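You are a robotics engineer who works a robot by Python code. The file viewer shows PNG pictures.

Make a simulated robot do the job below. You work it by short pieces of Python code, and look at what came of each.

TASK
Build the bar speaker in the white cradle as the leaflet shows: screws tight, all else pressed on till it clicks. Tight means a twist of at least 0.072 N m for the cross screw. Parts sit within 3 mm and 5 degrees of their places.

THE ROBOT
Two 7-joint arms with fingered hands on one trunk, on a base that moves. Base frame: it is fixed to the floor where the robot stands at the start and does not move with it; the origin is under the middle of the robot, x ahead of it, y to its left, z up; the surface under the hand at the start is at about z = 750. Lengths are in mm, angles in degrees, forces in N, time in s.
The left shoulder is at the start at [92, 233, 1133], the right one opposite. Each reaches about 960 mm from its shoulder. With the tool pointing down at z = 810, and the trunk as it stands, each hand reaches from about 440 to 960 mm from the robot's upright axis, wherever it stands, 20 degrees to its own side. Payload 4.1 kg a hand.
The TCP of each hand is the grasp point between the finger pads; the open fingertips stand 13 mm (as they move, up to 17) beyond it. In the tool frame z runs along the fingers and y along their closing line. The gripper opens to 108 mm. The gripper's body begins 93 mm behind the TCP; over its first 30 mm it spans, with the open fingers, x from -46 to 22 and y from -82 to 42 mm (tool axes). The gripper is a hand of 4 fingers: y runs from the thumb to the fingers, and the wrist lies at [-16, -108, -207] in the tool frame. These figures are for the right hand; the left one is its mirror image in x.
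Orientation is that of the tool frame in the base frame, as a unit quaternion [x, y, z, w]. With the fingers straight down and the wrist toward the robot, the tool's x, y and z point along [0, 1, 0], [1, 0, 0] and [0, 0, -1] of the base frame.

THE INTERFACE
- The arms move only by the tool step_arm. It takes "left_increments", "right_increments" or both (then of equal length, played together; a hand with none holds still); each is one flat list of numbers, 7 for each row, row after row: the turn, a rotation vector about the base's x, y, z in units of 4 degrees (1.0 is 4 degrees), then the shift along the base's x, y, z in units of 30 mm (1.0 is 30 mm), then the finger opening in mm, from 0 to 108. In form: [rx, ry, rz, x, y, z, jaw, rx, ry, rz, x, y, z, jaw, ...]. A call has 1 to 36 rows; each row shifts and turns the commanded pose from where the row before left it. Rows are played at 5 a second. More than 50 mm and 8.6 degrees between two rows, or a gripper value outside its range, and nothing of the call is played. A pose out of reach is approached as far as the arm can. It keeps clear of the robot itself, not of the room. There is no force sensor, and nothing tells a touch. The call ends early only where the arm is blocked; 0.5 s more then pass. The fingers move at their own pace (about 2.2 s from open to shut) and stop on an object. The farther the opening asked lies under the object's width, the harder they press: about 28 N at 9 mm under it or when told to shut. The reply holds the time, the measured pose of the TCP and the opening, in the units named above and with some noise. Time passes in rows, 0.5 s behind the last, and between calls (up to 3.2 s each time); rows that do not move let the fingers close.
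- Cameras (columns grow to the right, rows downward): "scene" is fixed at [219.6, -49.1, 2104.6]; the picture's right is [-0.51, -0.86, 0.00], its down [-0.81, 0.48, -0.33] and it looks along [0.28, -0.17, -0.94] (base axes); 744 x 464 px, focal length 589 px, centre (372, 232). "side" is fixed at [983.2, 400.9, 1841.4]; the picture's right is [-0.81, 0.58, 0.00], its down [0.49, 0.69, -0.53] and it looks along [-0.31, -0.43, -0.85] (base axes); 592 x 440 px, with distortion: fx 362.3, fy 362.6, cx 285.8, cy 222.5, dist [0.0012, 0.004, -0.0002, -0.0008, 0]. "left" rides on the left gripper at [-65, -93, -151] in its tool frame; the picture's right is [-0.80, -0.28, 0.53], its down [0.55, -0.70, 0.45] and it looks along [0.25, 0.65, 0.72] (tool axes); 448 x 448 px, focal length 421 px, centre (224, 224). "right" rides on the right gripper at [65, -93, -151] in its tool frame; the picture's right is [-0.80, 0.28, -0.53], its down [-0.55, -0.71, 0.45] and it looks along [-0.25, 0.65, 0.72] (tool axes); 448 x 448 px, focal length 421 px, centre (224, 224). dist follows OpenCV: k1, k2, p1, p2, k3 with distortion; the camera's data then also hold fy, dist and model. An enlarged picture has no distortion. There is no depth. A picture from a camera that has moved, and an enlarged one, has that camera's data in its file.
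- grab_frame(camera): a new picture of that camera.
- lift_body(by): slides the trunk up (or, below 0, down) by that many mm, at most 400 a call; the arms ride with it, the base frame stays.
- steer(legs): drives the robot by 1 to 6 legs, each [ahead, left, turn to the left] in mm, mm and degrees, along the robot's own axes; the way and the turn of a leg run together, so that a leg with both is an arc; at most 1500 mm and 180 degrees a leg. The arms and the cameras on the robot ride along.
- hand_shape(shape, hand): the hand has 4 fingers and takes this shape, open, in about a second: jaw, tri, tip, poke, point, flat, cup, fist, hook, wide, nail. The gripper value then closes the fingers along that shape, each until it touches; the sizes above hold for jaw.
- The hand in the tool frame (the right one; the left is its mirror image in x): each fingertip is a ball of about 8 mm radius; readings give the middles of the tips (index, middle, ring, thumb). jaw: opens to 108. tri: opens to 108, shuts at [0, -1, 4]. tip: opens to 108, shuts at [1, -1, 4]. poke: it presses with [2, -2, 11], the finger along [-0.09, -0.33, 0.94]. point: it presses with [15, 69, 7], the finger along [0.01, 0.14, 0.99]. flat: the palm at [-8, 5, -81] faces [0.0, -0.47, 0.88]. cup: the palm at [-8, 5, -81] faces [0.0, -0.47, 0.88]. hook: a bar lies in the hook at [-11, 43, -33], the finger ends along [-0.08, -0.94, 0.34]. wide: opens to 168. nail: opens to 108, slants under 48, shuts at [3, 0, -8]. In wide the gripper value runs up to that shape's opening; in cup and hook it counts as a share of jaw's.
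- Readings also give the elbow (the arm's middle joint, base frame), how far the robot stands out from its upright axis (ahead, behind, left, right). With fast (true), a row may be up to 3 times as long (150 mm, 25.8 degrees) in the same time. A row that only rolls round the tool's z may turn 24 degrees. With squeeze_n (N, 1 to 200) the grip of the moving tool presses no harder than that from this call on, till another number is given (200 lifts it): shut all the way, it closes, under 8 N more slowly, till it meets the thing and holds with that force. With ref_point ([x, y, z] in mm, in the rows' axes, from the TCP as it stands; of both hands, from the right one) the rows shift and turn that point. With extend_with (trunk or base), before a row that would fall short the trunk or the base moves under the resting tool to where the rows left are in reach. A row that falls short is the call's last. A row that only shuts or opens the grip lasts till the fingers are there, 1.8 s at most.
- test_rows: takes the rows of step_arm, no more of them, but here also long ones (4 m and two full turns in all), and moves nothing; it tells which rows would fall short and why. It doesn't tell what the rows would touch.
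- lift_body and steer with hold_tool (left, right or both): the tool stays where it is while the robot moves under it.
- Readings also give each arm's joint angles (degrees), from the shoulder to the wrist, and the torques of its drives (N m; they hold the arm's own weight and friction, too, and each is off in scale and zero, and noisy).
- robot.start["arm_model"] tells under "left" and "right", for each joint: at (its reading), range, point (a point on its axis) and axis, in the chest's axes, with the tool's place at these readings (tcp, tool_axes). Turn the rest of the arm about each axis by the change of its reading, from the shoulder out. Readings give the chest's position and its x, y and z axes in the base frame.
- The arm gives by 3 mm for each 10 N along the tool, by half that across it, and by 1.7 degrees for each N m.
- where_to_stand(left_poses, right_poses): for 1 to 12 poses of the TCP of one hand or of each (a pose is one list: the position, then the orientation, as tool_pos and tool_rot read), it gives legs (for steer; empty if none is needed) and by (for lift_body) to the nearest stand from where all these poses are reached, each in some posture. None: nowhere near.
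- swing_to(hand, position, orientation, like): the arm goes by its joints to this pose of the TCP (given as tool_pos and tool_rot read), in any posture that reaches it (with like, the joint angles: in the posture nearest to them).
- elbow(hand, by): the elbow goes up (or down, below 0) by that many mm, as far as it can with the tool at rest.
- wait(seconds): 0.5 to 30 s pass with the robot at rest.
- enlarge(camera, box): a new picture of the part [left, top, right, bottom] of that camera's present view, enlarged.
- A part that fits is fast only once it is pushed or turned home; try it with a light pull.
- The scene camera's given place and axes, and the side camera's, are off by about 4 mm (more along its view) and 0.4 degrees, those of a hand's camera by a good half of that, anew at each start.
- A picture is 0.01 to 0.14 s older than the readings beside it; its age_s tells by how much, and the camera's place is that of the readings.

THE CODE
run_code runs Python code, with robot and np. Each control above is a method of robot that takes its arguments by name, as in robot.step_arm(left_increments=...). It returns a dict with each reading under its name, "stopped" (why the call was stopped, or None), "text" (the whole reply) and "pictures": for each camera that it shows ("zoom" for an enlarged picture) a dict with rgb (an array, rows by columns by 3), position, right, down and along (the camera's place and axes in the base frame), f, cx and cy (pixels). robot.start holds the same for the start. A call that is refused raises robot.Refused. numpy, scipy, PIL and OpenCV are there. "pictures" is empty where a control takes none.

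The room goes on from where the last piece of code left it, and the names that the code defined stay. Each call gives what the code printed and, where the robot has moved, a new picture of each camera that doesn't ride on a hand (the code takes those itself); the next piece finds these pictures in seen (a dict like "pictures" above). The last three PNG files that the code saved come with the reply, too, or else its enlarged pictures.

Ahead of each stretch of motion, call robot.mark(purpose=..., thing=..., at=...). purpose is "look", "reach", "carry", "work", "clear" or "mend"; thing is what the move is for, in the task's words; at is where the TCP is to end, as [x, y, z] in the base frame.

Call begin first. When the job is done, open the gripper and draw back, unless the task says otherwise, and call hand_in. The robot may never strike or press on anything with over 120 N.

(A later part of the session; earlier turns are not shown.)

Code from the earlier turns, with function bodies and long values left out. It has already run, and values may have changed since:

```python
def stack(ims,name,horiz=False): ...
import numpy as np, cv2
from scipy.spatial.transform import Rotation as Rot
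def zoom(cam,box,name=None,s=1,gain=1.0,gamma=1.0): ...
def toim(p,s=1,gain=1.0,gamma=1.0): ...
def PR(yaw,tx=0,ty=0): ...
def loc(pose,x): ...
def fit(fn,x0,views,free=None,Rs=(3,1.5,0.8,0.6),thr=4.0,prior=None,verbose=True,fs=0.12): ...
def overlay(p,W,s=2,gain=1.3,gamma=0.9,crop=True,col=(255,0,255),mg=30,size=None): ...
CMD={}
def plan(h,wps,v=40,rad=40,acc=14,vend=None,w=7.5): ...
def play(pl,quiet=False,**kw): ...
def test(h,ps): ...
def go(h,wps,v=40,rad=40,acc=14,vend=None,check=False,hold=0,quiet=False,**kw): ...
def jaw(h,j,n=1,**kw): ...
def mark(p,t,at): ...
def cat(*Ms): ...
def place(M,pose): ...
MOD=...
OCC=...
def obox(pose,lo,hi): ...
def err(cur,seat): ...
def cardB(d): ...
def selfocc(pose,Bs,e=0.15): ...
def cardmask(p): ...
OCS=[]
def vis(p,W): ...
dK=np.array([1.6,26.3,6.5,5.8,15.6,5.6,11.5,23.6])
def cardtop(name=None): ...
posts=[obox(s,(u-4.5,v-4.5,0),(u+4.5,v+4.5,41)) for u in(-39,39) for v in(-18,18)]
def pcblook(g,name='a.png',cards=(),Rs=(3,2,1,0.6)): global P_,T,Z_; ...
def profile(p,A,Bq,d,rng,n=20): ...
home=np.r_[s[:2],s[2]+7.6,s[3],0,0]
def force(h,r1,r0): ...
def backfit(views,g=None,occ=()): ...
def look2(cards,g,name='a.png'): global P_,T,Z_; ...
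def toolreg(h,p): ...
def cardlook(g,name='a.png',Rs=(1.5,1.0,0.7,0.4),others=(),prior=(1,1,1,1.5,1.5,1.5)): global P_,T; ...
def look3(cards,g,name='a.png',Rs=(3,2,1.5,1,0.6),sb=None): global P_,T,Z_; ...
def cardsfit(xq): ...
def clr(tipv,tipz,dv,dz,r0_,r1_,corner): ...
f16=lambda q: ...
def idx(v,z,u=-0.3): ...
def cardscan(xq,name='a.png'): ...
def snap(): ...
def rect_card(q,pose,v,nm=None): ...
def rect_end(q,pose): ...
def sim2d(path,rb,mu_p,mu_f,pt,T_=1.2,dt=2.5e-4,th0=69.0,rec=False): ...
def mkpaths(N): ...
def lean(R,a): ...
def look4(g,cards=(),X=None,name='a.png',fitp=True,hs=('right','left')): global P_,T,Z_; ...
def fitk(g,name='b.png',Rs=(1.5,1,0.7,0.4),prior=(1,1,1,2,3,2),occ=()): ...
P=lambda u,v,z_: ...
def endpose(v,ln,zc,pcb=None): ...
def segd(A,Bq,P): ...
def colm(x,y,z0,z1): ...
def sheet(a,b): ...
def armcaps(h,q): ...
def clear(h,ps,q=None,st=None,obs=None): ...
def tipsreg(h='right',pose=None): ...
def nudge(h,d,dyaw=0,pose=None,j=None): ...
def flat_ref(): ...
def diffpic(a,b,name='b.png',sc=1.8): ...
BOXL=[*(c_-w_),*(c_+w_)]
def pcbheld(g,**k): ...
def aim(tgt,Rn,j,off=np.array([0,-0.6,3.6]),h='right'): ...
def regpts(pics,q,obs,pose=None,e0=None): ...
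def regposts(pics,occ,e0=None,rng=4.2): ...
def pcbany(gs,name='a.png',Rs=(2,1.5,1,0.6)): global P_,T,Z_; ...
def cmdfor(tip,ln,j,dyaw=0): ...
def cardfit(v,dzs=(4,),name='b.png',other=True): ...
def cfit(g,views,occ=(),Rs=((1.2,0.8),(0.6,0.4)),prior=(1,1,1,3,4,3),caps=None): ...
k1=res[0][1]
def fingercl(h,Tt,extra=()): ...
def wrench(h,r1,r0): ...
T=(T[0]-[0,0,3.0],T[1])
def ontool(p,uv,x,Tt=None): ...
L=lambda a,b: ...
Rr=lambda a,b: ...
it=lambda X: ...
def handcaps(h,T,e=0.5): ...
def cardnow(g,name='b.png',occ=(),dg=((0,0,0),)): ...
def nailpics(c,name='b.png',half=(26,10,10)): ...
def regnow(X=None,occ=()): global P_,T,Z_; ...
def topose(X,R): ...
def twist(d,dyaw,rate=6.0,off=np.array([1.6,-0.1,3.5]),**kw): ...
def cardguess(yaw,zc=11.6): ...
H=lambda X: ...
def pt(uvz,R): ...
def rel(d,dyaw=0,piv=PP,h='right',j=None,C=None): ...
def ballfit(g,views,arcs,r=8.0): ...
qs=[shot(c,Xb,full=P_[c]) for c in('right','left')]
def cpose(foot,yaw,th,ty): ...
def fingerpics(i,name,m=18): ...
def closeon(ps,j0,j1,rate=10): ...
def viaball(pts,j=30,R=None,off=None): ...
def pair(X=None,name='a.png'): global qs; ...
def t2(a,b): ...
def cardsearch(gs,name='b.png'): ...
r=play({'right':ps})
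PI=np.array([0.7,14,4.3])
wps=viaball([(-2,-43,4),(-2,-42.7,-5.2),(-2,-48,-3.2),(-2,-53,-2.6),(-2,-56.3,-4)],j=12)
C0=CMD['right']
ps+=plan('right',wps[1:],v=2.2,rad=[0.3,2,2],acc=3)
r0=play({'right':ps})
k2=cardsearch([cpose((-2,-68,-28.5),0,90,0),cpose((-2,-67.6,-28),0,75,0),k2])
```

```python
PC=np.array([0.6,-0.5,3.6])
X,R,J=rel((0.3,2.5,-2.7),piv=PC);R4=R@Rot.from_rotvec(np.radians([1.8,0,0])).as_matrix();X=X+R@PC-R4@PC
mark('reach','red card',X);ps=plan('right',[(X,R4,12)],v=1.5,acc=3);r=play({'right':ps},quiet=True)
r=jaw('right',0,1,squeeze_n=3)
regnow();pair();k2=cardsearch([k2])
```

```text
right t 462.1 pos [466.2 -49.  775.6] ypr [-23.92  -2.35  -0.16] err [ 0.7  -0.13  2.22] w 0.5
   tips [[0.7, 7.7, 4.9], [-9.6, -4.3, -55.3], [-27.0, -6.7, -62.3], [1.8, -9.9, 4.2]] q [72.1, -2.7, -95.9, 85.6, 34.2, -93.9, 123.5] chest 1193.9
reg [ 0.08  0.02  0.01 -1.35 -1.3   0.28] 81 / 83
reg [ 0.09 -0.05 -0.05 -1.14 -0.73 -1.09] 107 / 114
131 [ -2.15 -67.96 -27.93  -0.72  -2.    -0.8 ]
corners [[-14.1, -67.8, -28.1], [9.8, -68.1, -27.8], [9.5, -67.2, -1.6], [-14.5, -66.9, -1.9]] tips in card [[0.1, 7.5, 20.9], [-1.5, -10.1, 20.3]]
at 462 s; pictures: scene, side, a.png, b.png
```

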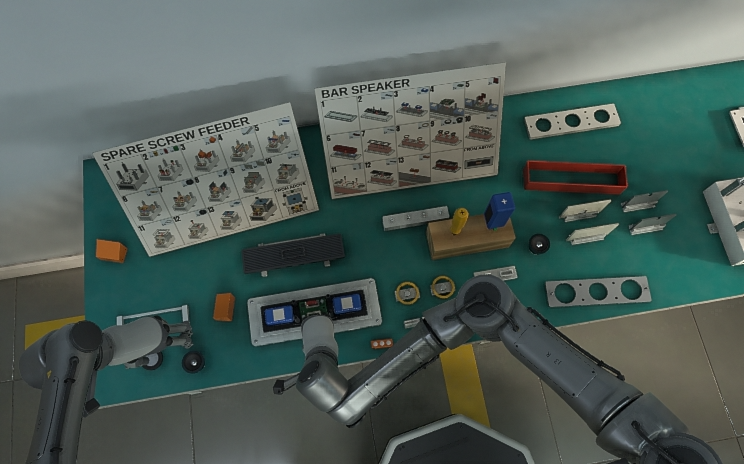

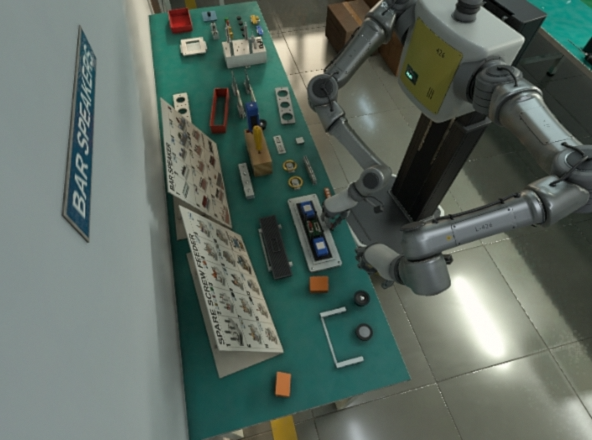

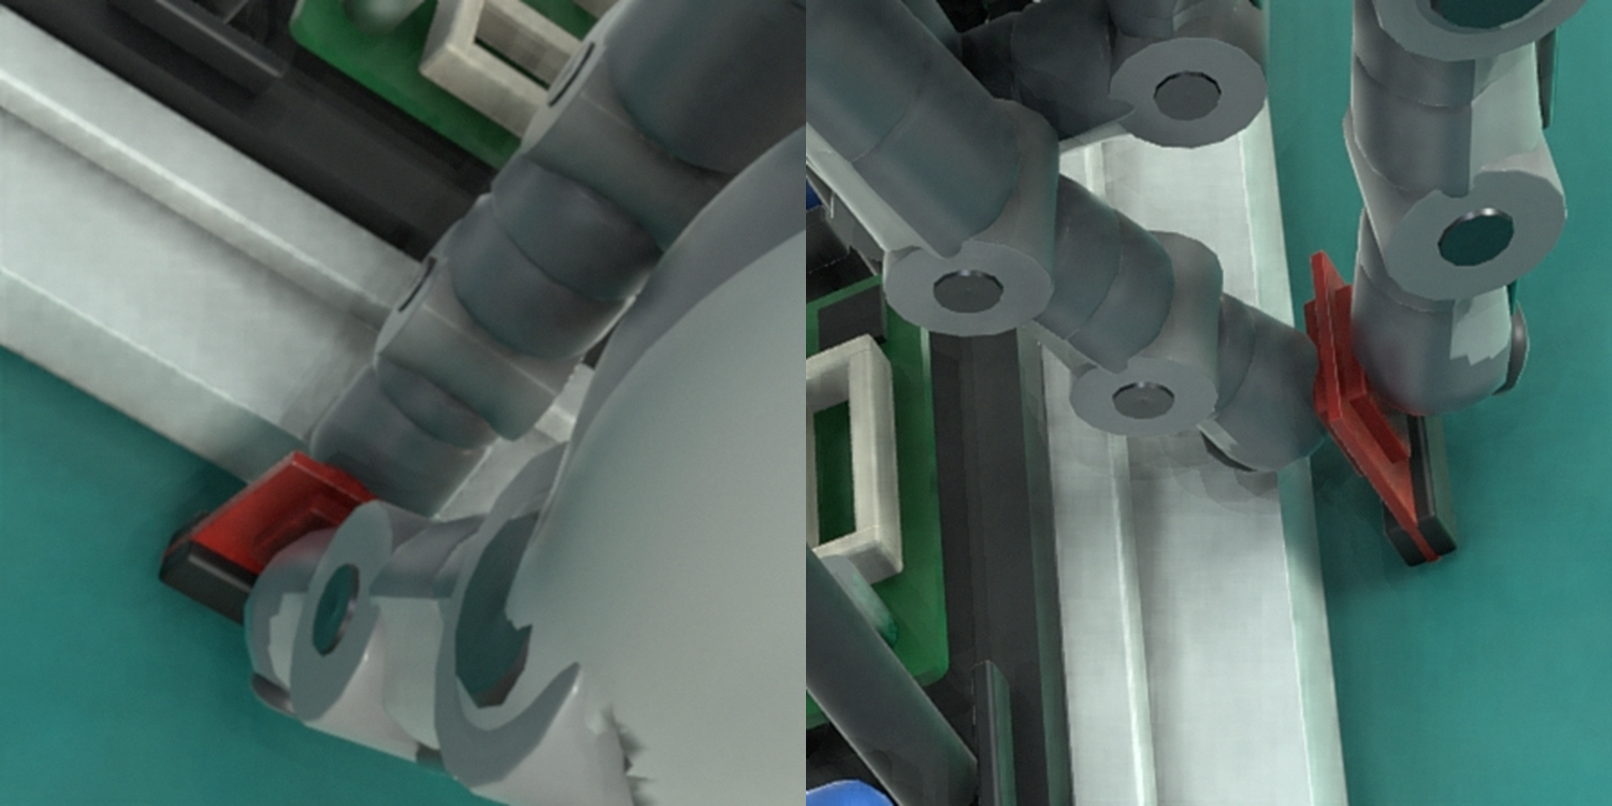

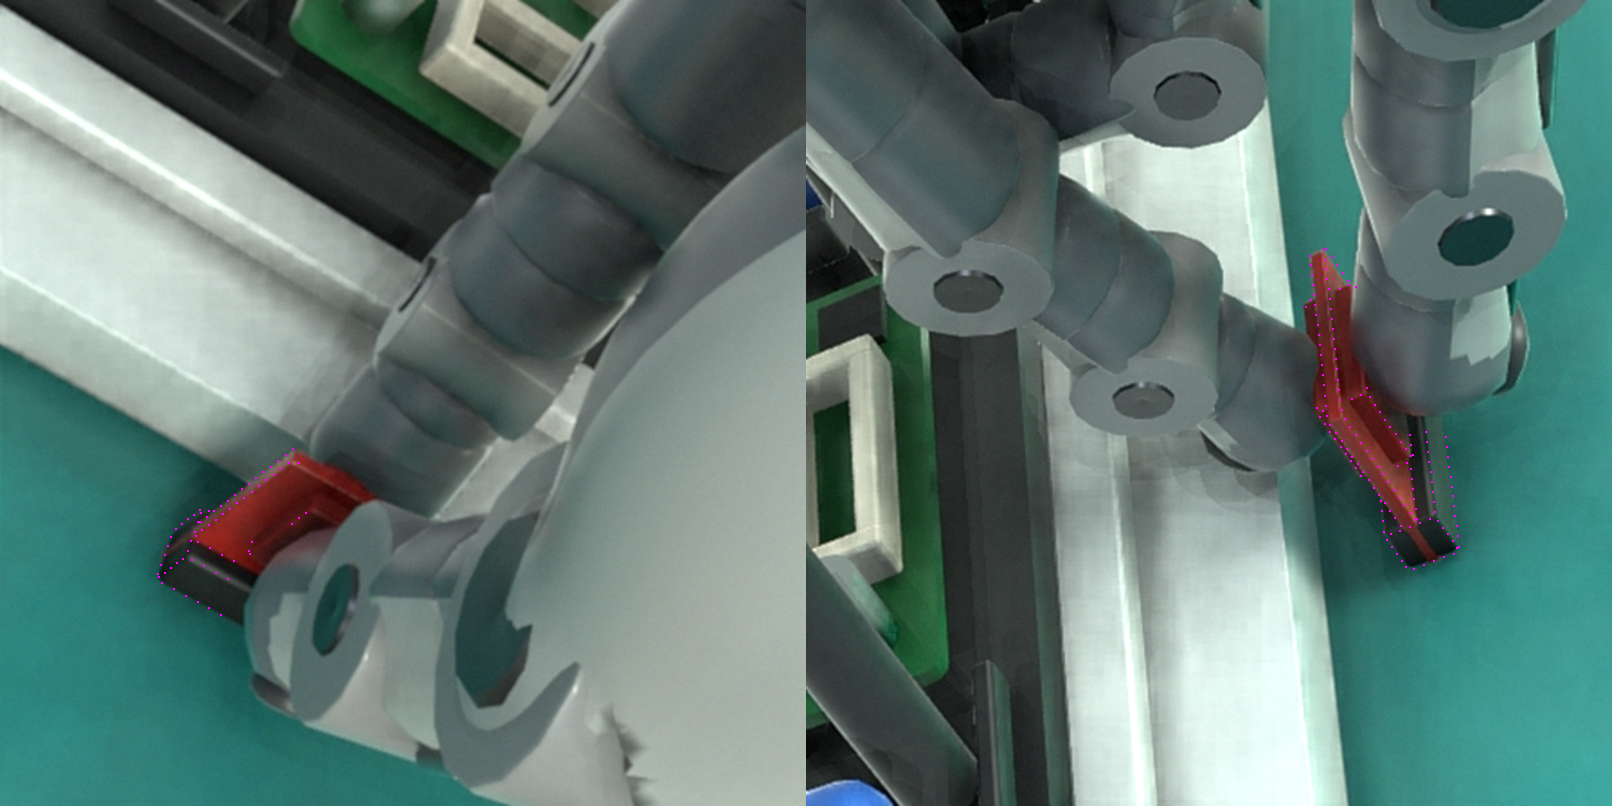

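```python
e=err(k2,home);wps=[rel((0,0,41),piv=PC),rel((-e[0],-12-e[1],41),piv=PC,j=0),rel((-e[0],-12-e[1],37.5),piv=PC)]
ps=plan('right',wps,v=12,rad=[12,3],acc=5);print(len(ps),test('right',ps)[:40]);mark('carry','red card',wps[-1][0]);r0=play({'right':ps})
regnow();Xb=np.array([loc(home,(a,b,c)) for a in(-22,22) for b in (-22,22) for c in(0,40)]);pair()
k2=cardsearch([cpose((0,-12,9.5),0,90,0),cpose((0,-12,10.5),0,86,0)])
```

```text
10 every row is in reach
right fingertips a
right t 464.5 pos [518.5 -71.  812. ] ypr [-23.82  -2.29  -0.26] err [1.68 0.28 1.12] w 0.1
   tips [[2.3, 8.0, 5.6], [-9.8, -3.6, -56.5], [-26.5, -6.6, -65.2], [1.8, -9.9, 4.2]] q [78.9, 1.1, -94.9, 84.1, 40.5, -88.9, 120.3] chest 1192.3
reg [ 0.01 -0.05 -0.01 -2.29 -0.23 -0.85] 74 / 76
reg [ 0.08 -0.05 -0.09 -1.01 -0.66 -1.15] 106 / 113
94 [  0.   -11.15   9.44  -1.2   -1.77  -1.92]
86 [ -0.98 -12.81  12.95  -4.67   3.44  -2.74]
corners [[-12.0, -10.9, 9.0], [12.0, -11.4, 9.8], [11.1, -10.6, 36.0], [-12.9, -10.1, 35.2]] tips in card [[-0.9, 8.4, 19.6], [-0.8, -9.6, 19.7]]
at 465 s; pictures: scene, side, a.png, b.png
```

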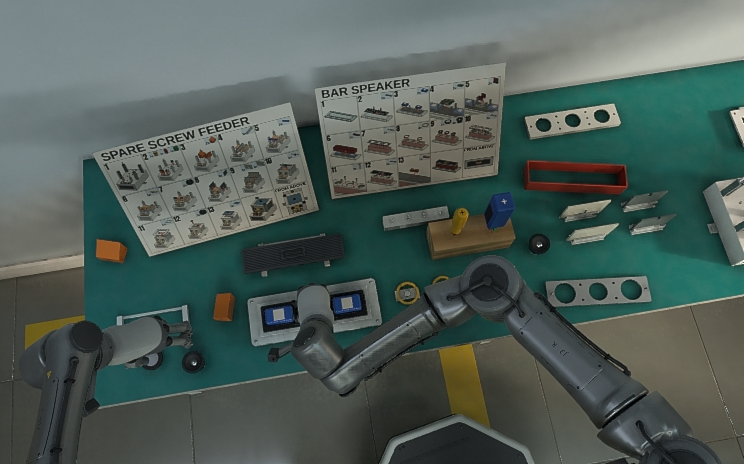

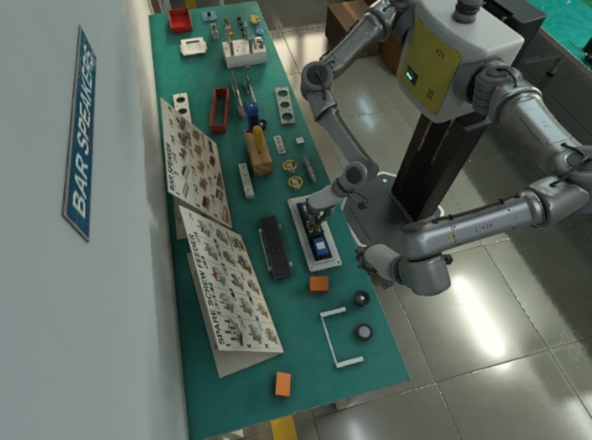

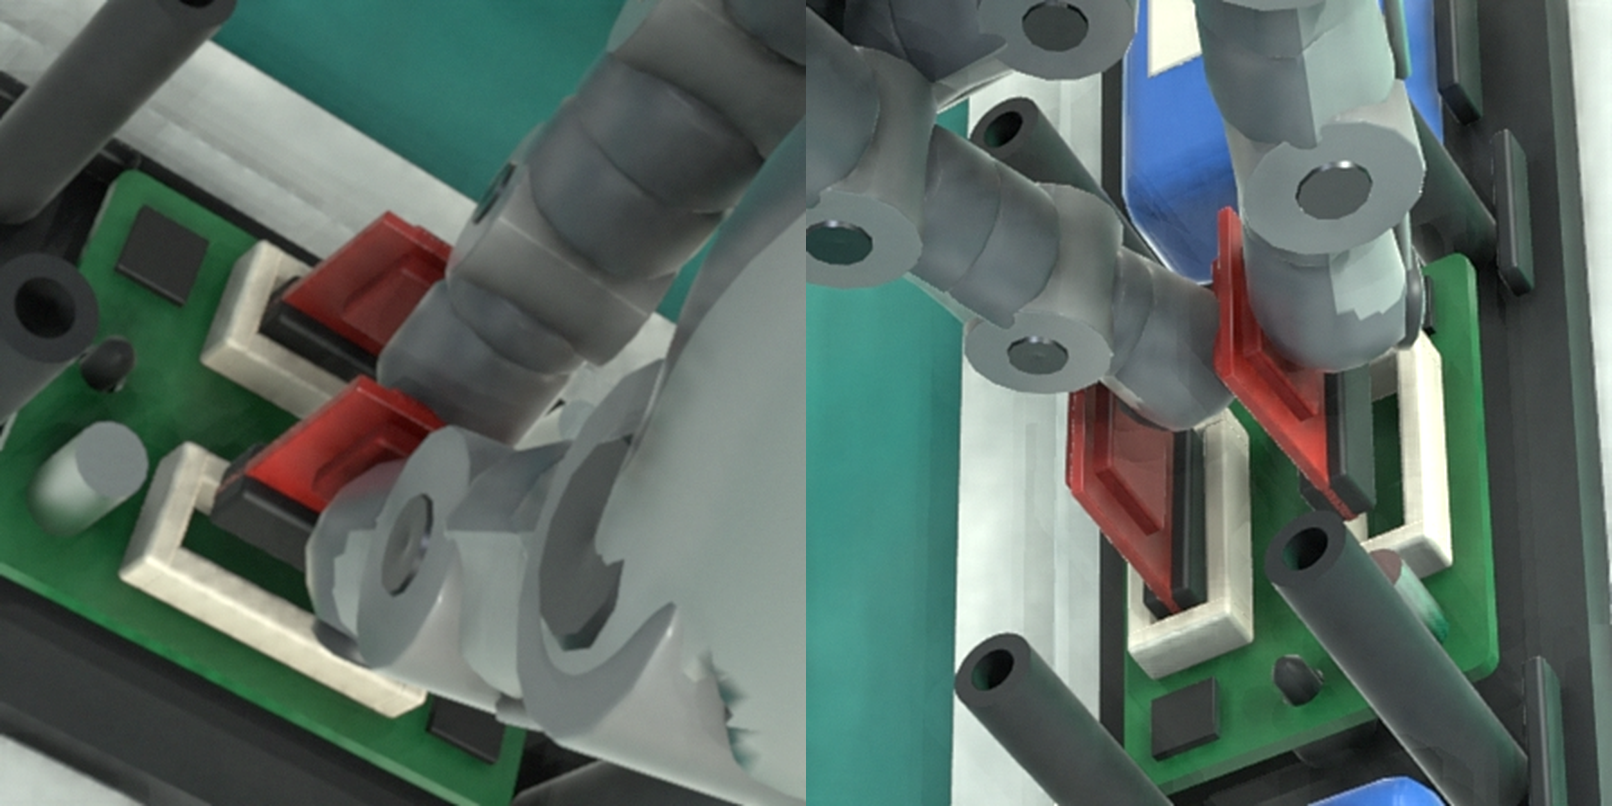

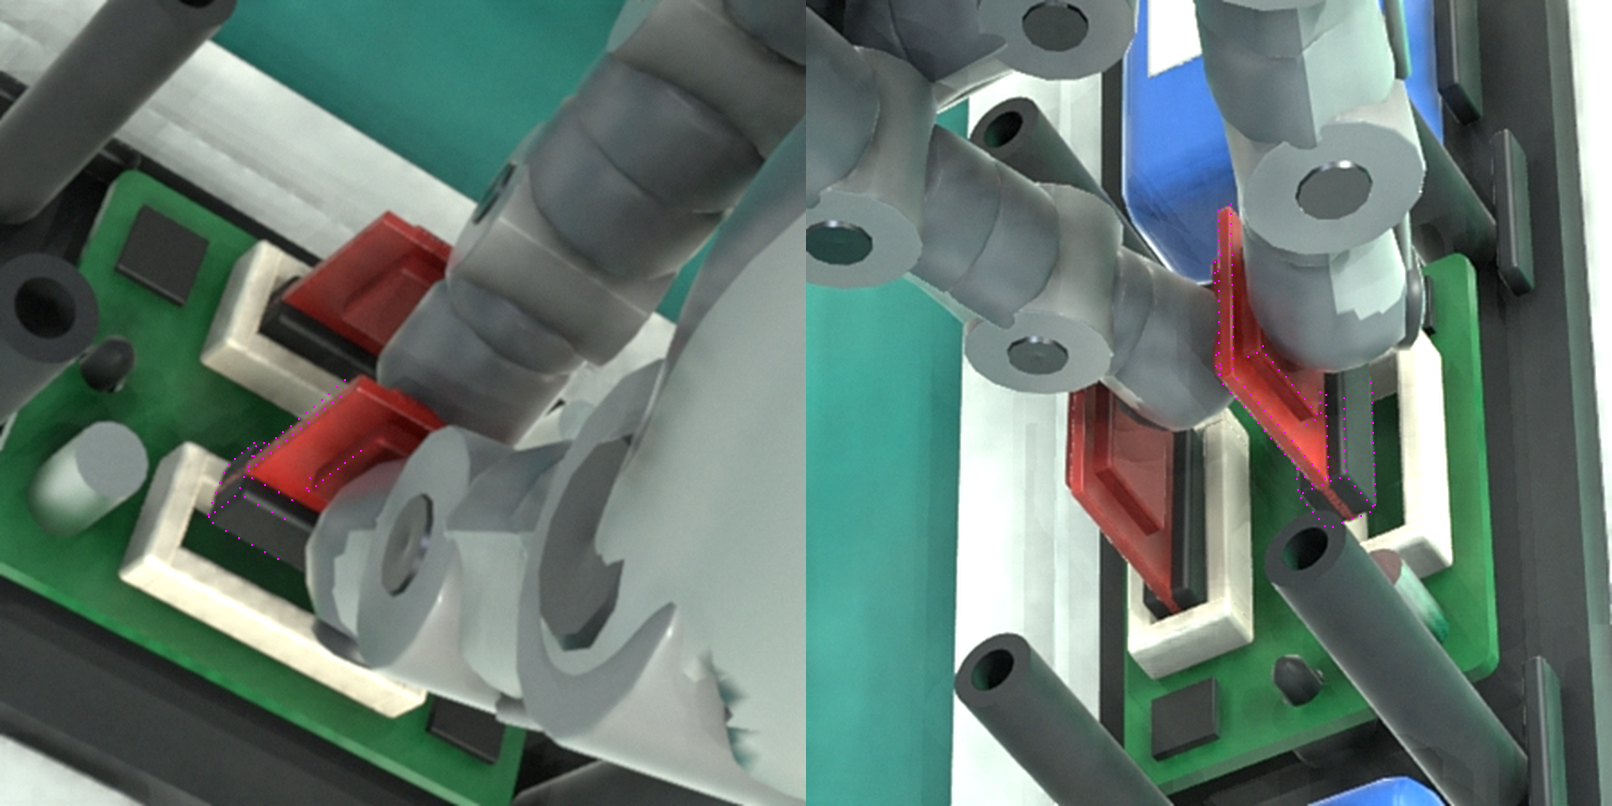

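```python
print('card top',t2((362,377),(1227,376)),'plug FL bottom',t2((211,517),(1374,506)),'socket FL top',t2((121,572),(1449,539)),'sock1 FL',t2((202,358),(1252,613)))
res=[]
for du in(-0.5,0.5):
  for ty in(0,1.5):
    for z in(9,10):
      n,x=cfit(cpose((du,-11.3,z),-0.7,88,ty),qs,list(posts),Rs=((0.9,0.6),(0.5,0.35)),prior=(1,1,1,2,3,2));res.append((sum(n),n,x))
res.sort(key=lambda a:-a[0])
for a,n,x in res[:4]:print(n,err(x,home))
k2=res[0][2]
OCC[:]=[obox(k2,(-12,-3,0),(12,3,26.5)),obox(k1,(-12,-3,0),(12,3,26.5))]+list(posts);OCS[:]=handcaps('right',T,1)
xp,ms=fit(lambda x,i:place(MOD['pcb'],x),home,[[q] for q in qs],(0,1,2,3),Rs=(1,0.6,0.4));print('pcb',err(xp,home))
stack([overlay(q,cat(place(MOD['pcb'],xp)),s=1.8,crop=False,gain=1.8) for q in qs],'a.png',True)
OCC[:]=selfocc(k2,cardB(dK));stack([overlay(q,place(MOD['card'],k2),s=1.8,crop=False,gain=1.8) for q in qs],'b.png',True);OCC[:]=[];OCS[:]=[]
print('card in pcb',err(k2,xp))
```

```text
card top (array([-12.37,  -9.78,  35.17]), np.float64(0.19978974431877988)) plug FL bottom (array([-12.05, -13.83,   9.9 ]), np.float64(0.10551617931063488)) socket FL top (array([-16.97, -20.67,   6.24]), np.float64(0.07260583933982277)) sock1 FL (array([-17.09,   2.52,   6.47]), np.float64(0.10305952067779675))
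[46, 92] [ -0.01 -11.06   9.32  -1.04  -1.7   -1.52]
[46, 91] [ -0.01 -11.06   9.32  -1.02  -1.71  -1.52]
[46, 90] [  0.   -11.05   9.31  -1.02  -1.71  -1.53]
[46, 90] [ -0.01 -11.06   9.32  -1.02  -1.7   -1.52]
[526.06 -75.44 778.49 -21.18   0.     0.  ] inliers [(47, 256, 0.05), (63, 256, 0.06)]
pcb [-0.33 -0.18  0.42  0.21  0.    0.  ]
card in pcb [  0.28 -10.88   8.9   -1.25  -1.7   -1.52]
at 465 s; pictures: a.png, b.png
```

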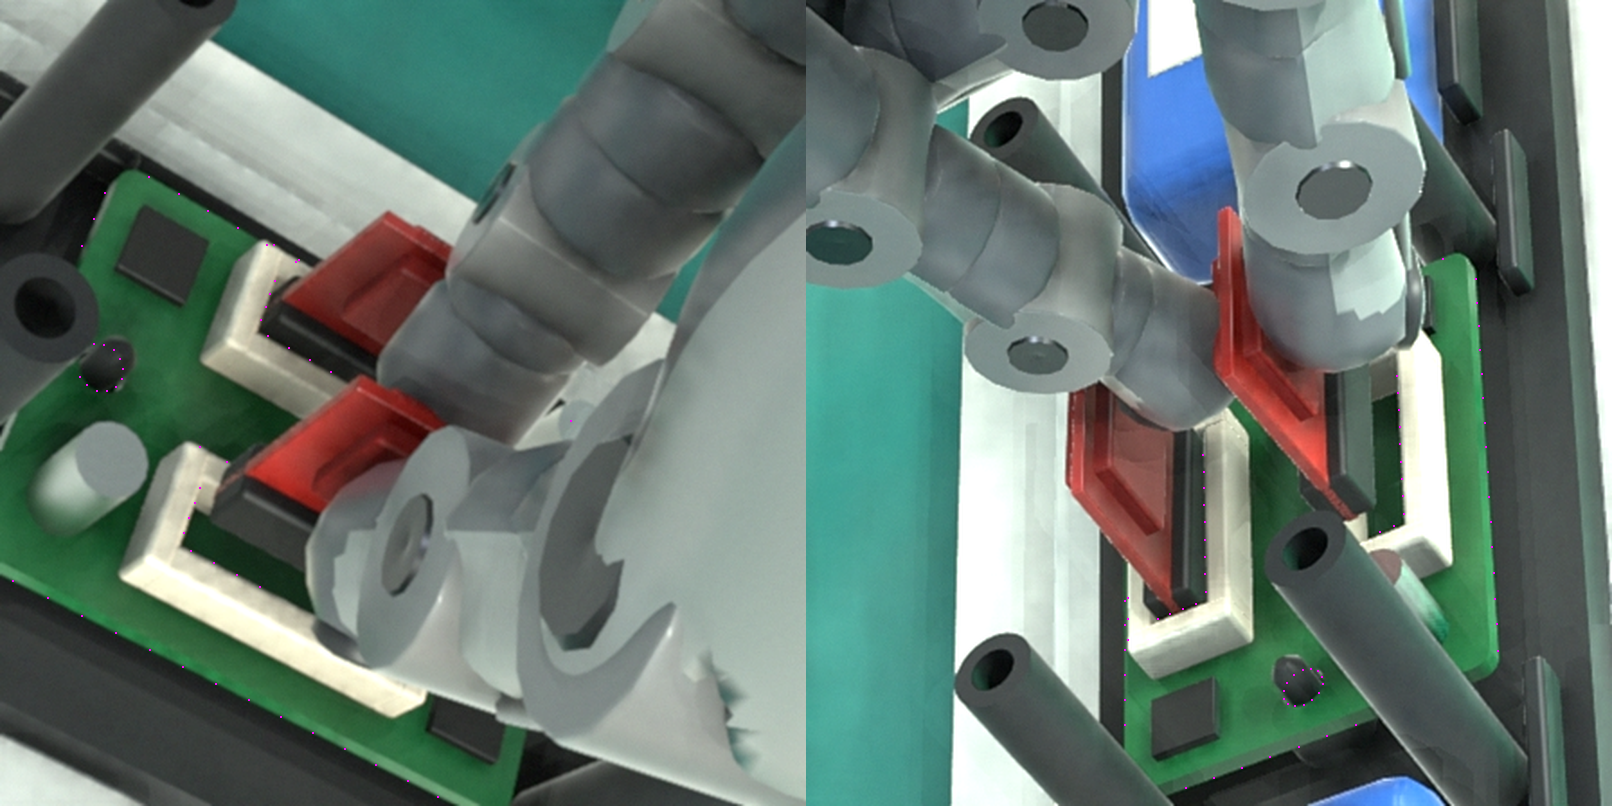

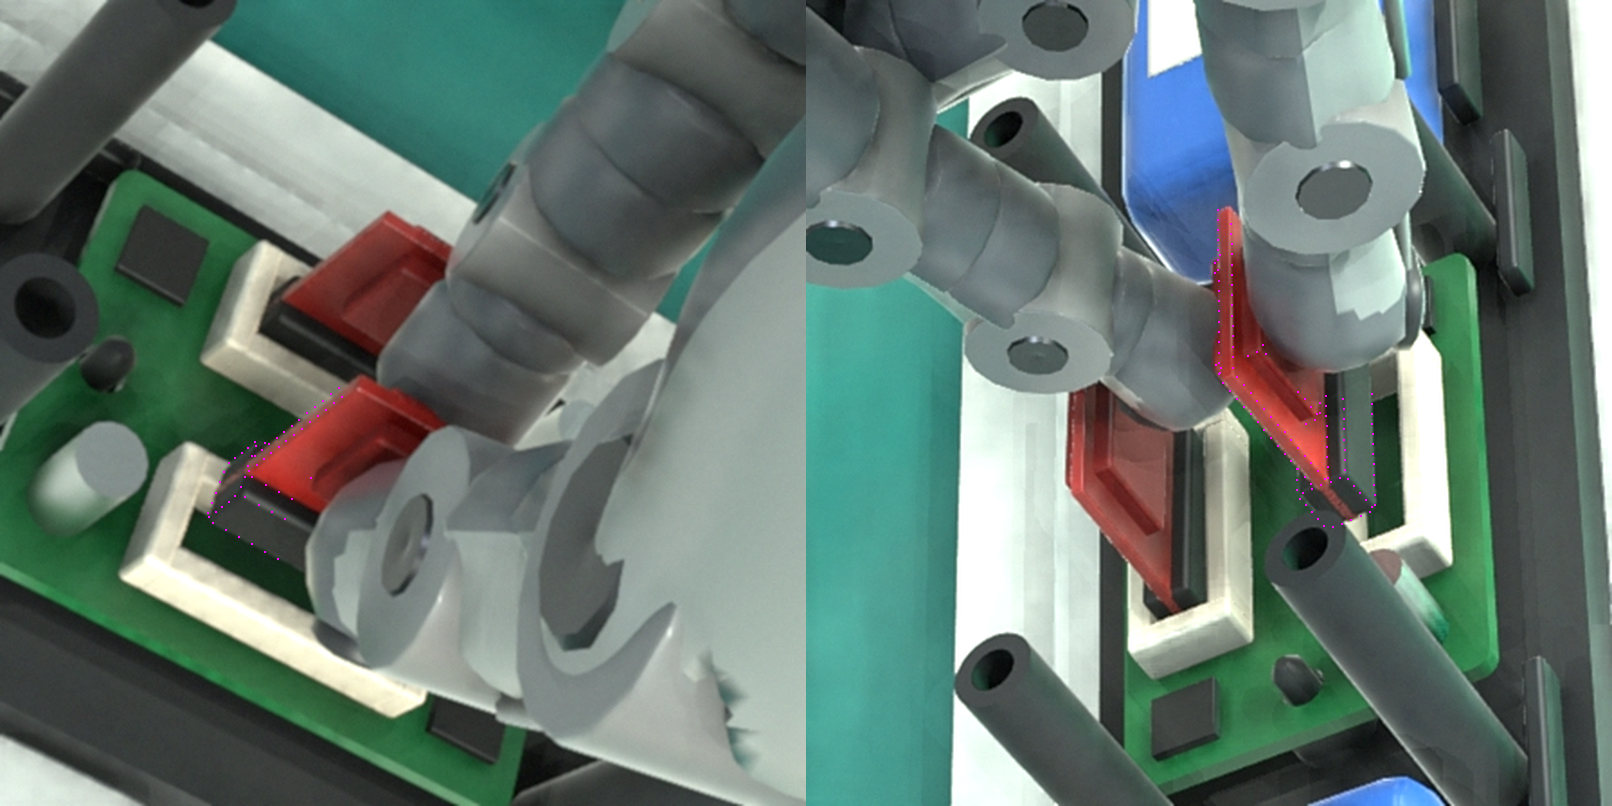

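```python
def mv(a,b,h='right',j=None,X0=None):
    Q=PR(*b[3:6])@PR(*a[3:6]).T;X,R,J=CMD[h];X0=T[0] if X0 is None else X0
    return X+(np.asarray(b[:3])+Q@(X0-np.asarray(a[:3]))-X0),Q@R,J if j is None else j
def sock(v,z,tx=0): return np.r_[loc(xp,(0,v,z)),xp[3],tx,0]
k2[5]=-1.0
wps=[mv(k2,sock(-12.1,7.5,0.5)),mv(k2,sock(-12.1,4.0,0.5))];ps=plan('right',wps,v=1.5,rad=0.5,acc=3,w=20);print(len(ps));mark('carry','red card',wps[-1][0])
r=play({'right':ps});print('F',force('right',r,r0));regnow();pair();k2=cardsearch([sock(-12.1,4,0.5),sock(-12.1,5.8,0.5)]);print(err(k2,xp))
```

```text
6
right t 466.0 pos [514.9 -70.1 807.5] ypr [-22.71  -4.04   0.89] err [0.14 0.53 1.52] w 0.1
   tips [[1.2, 9.4, 4.9], [-9.8, -3.6, -56.5], [-26.5, -6.6, -65.2], [1.8, -9.9, 4.2]] q [78.1, 1.5, -96.3, 85.5, 37.3, -88.4, 121.9] chest 1192.3
F [ 0.19 -0.25 -1.23]
reg [-0.01 -0.04 -0.   -2.29 -1.03 -0.31] 73 / 76
reg [ 0.05 -0.06 -0.04 -1.26 -0.37 -1.02] 83 / 89
122 [ -0.63 -13.     6.57  -0.41   2.63  -2.79]
121 [ -1.05 -12.54   5.45   1.5    2.26  -0.3 ]
corners [[-12.6, -12.9, 6.0], [11.4, -13.1, 7.2], [10.1, -14.3, 33.3], [-13.9, -14.1, 32.1]] tips in card [[1.5, 9.9, 17.9], [0.5, -9.4, 18.1]]
[ -0.35 -12.82   6.15  -0.62   2.63  -2.79]
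at 466 s; pictures: scene, side, a.png, b.png
```

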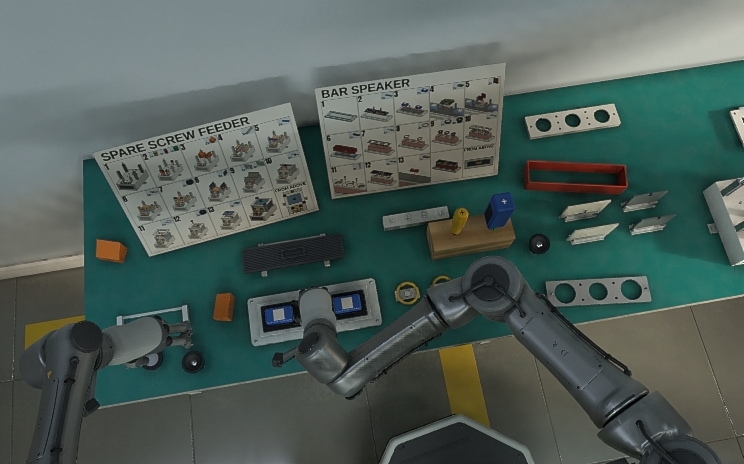

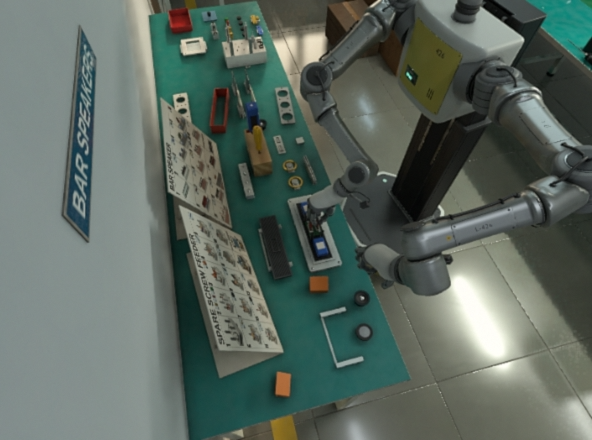

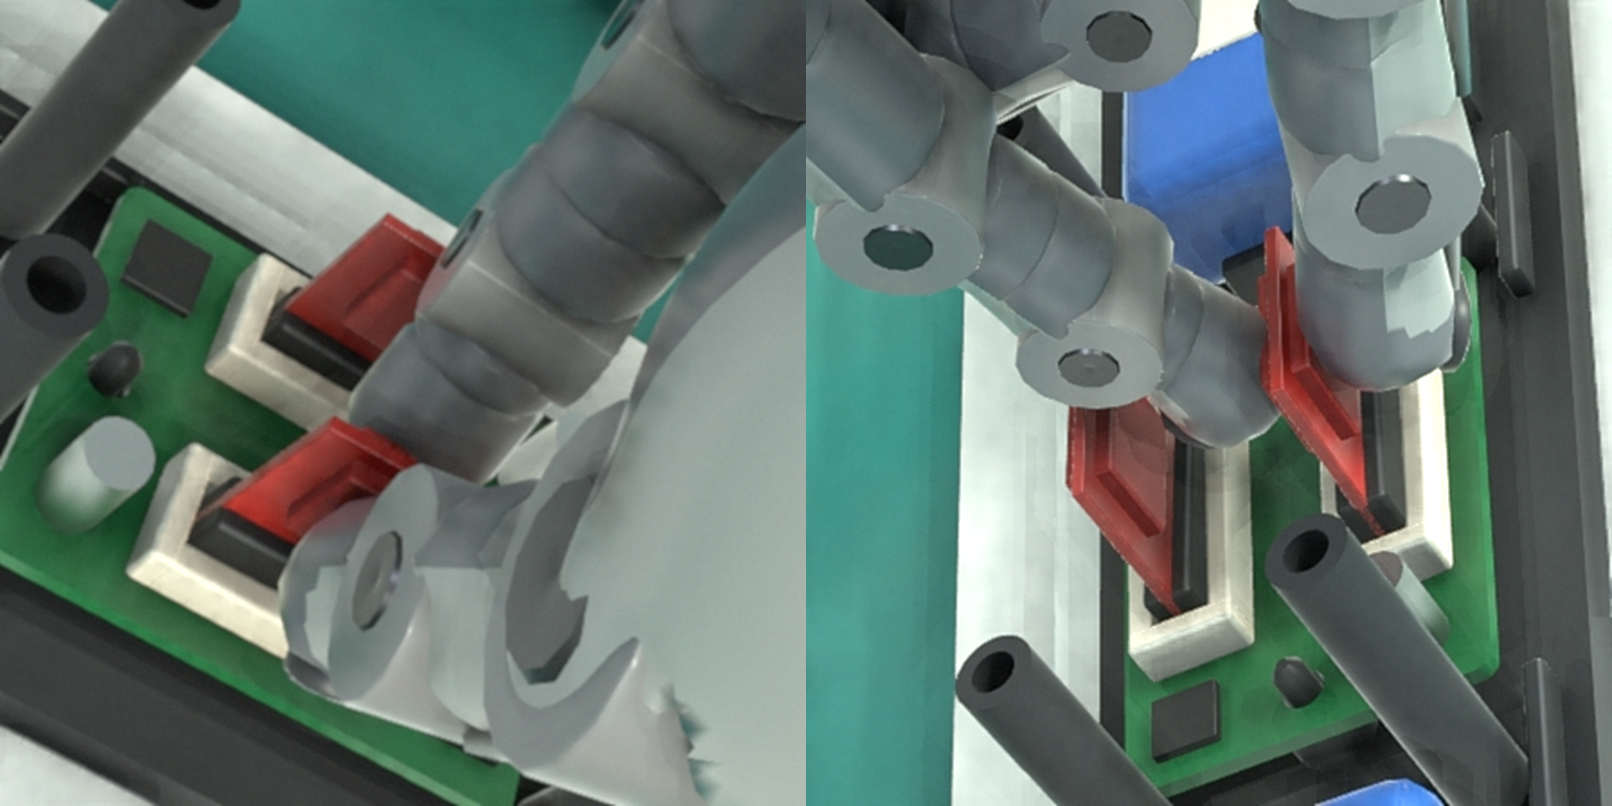

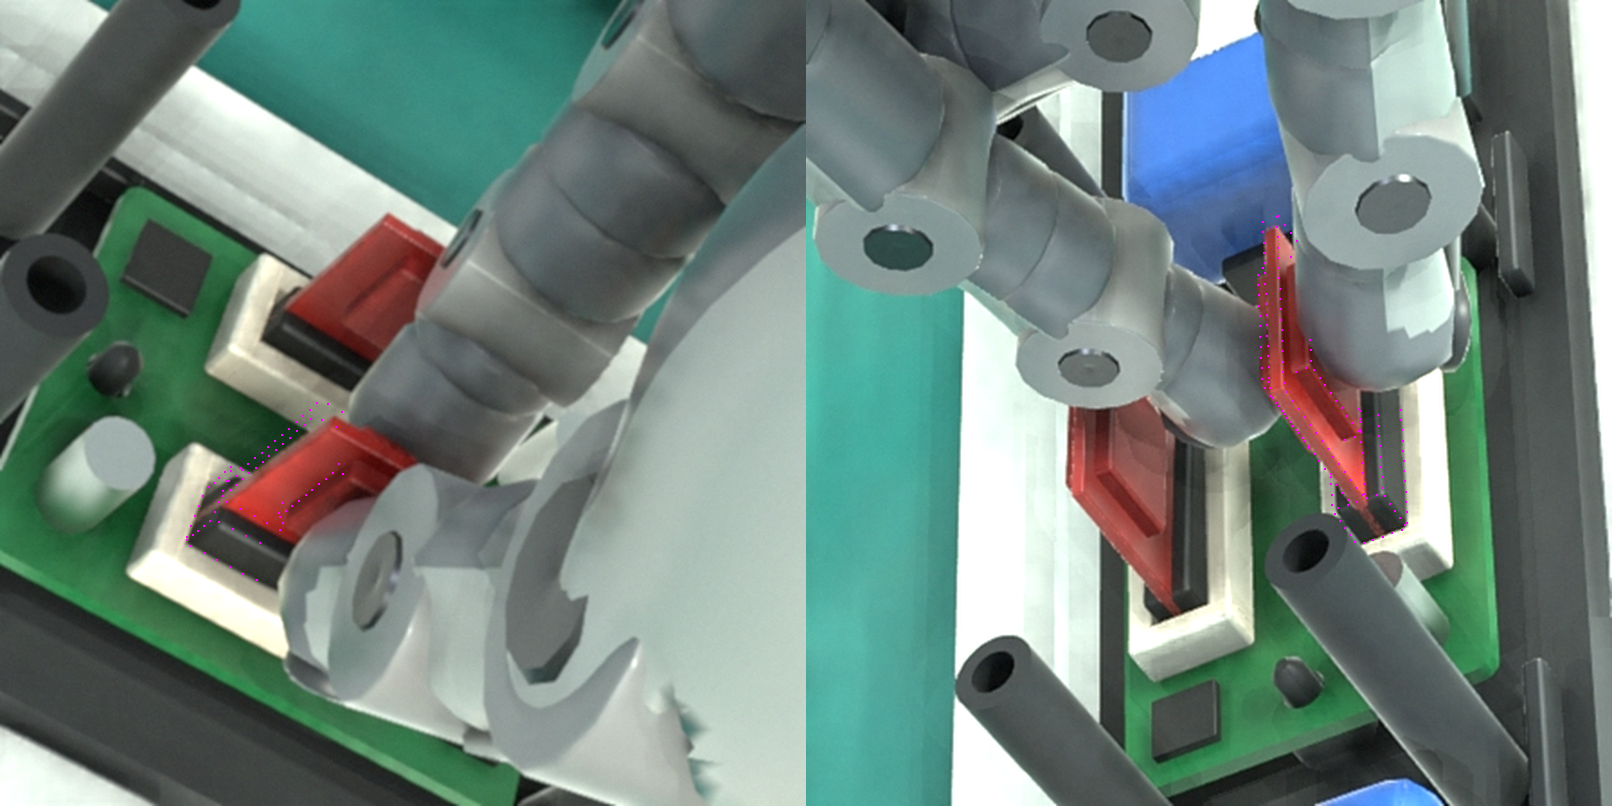

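```python
print('card top',t2((334,419),(1276,392)),'plug top FL',t2((221,507),(1381,492)),'card1 top',t2((388,213),(1074,492)),'plug1',t2((286,310),(1188,587)))
print('tool',H(T[0]+T[1]@PC))
```

```text
card top (array([-11.49, -12.75,  30.03]), np.float64(0.057592716399504716)) plug top FL (array([-13.06, -15.69,  13.11]), np.float64(0.4946218203112883)) card1 top (array([-12.02,  12.32,  28.07]), np.float64(0.0890797069854248)) plug1 (array([-12.86,   9.11,  10.32]), np.float64(0.5703415936258285))
tool [  0.39 -13.91  25.48]
at 466 s; pictures: none, as the robot has not moved
```

```python
C1=CMD['right'];zb=zoom('left',BOXL)
w=rel((0,0.5,-6.3),piv=PC);mark('work','red card',w[0]);ps=plan('right',[w],v=1.1,acc=2);print(len(ps))
r=play({'right':ps},squeeze_n=7);print('F',force('right',r,r0))
z1=zoom('left',BOXL)
w=rel((0,0,2.8),piv=PC);r=go('right',[w],v=2,acc=3,quiet=True,squeeze_n=3);print('F',force('right',r,r0))
regnow();pair()
```

```text
6
right t 467.7 pos [516.3 -70.3 802.5] ypr [-22.82  -4.32   1.12] err [1.07 0.52 2.82] w 0.1
   tips [[2.5, 8.3, 5.4], [-9.3, -3.2, -63.2], [-26.9, -5.8, -70.3], [0.3, -9.2, 2.6]] q [77.7, 1.2, -96.6, 84.7, 36.9, -88.0, 121.8] chest 1192.1
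F [-1.6  -0.3  -5.47]
F [-1.1  -0.7  -1.41]
reg [ 0.01 -0.09 -0.01 -2.29 -0.93 -0.31] 74 / 76
reg [ 0.03 -0.06 -0.09 -1.13  0.34 -0.47] 76 / 80
at 469 s; pictures: scene, side, a.png
```

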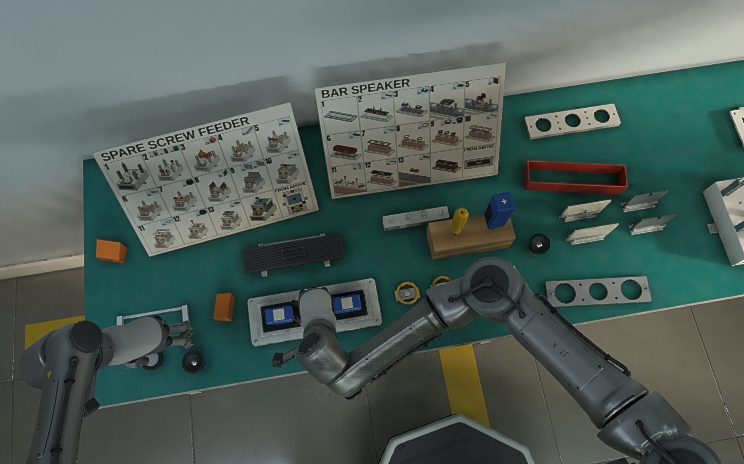

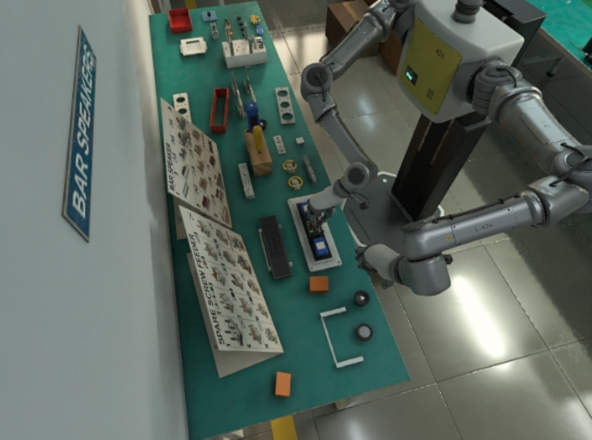

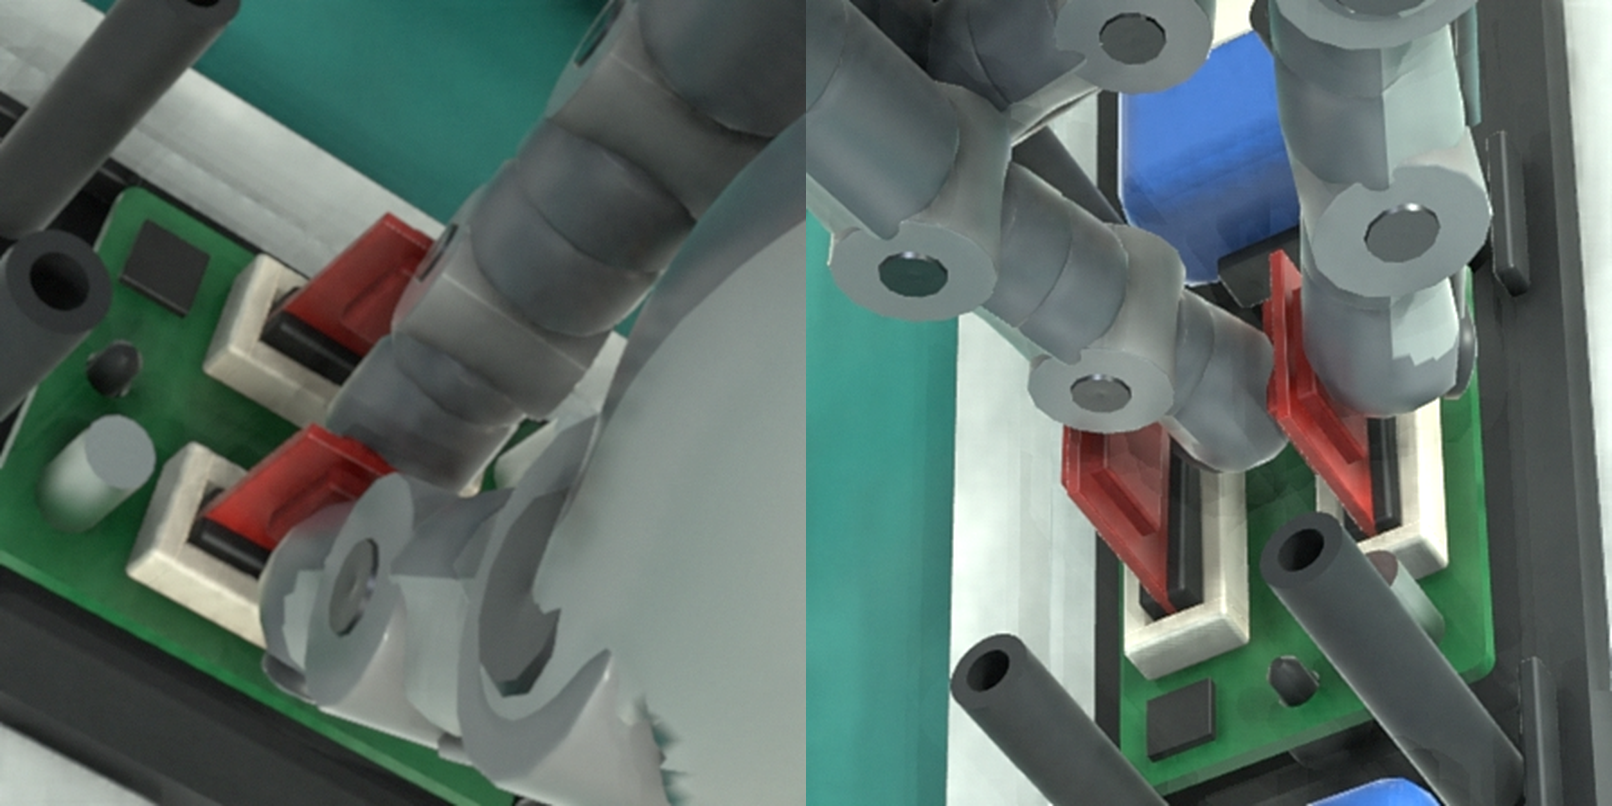

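```python
print('card top',t2((311,425),(1281,417)),'card1 top',t2((387,213),(1069,490)))
print('tool',H(T[0]+T[1]@PC))
stack([toim(z,1.8,1.5,0.85) for z in(z1,zoom('left',BOXL))],'a.png',True)
```

```text
card top (array([-12.31, -12.32,  26.89]), np.float64(0.02686785947462769)) card1 top (array([-12.16,  12.14,  28.3 ]), np.float64(0.1906678095252807))
tool [ -0.   -13.13  21.2 ]
at 469 s; pictures: a.png
```

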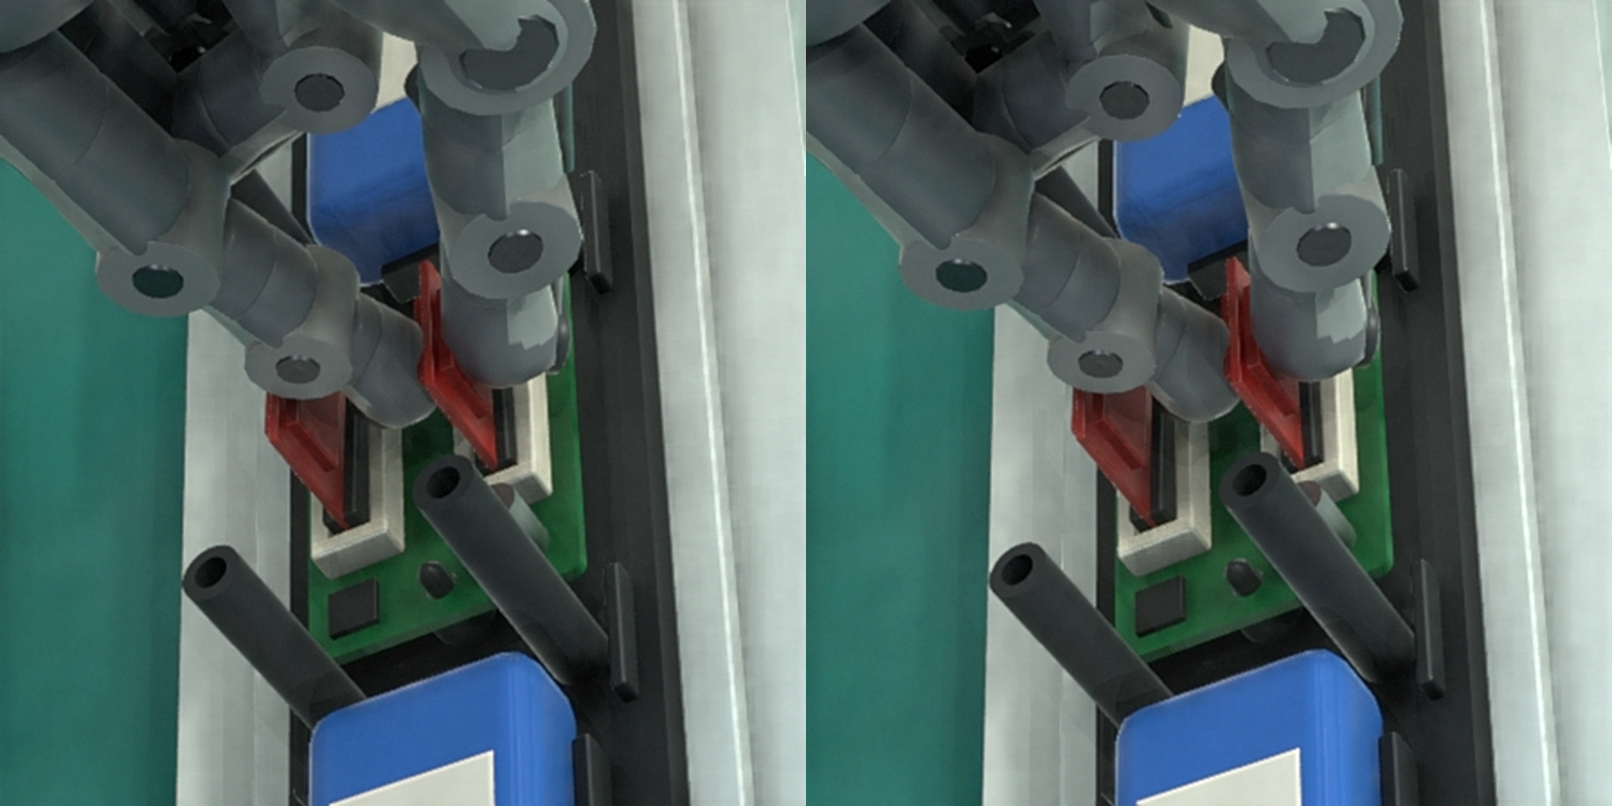

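```python
w=rel((0,0,3.6),piv=PC);mark('work','red card',w[0]);r=go('right',[w],v=1.5,acc=2,squeeze_n=1.5);print('F',force('right',r,r0))
regnow();pair();print('tool',H(T[0]+T[1]@PC))
```

```text
right t 469.7 pos [516.4 -69.5 804.6] ypr [-22.81  -4.13   0.83] err [ 1.17  1.32 -1.48] w 0.1
   tips [[1.1, 9.6, 5.1], [-8.3, -3.5, -54.9], [-27.6, -6.8, -64.6], [1.2, -9.6, 4.3]] q [77.9, 1.4, -96.2, 85.2, 37.1, -88.4, 121.6] chest 1192.1
F [-0.23 -0.53  3.39]
reg [-0.06  0.01  0.01 -3.06 -0.33  1.28] 66 / 67
reg [-0.03 -0.1  -0.1  -1.26  1.15 -0.6 ] 68 / 72
tool [ -0.69 -14.63  25.14]
at 470 s; pictures: scene, side, a.png
```

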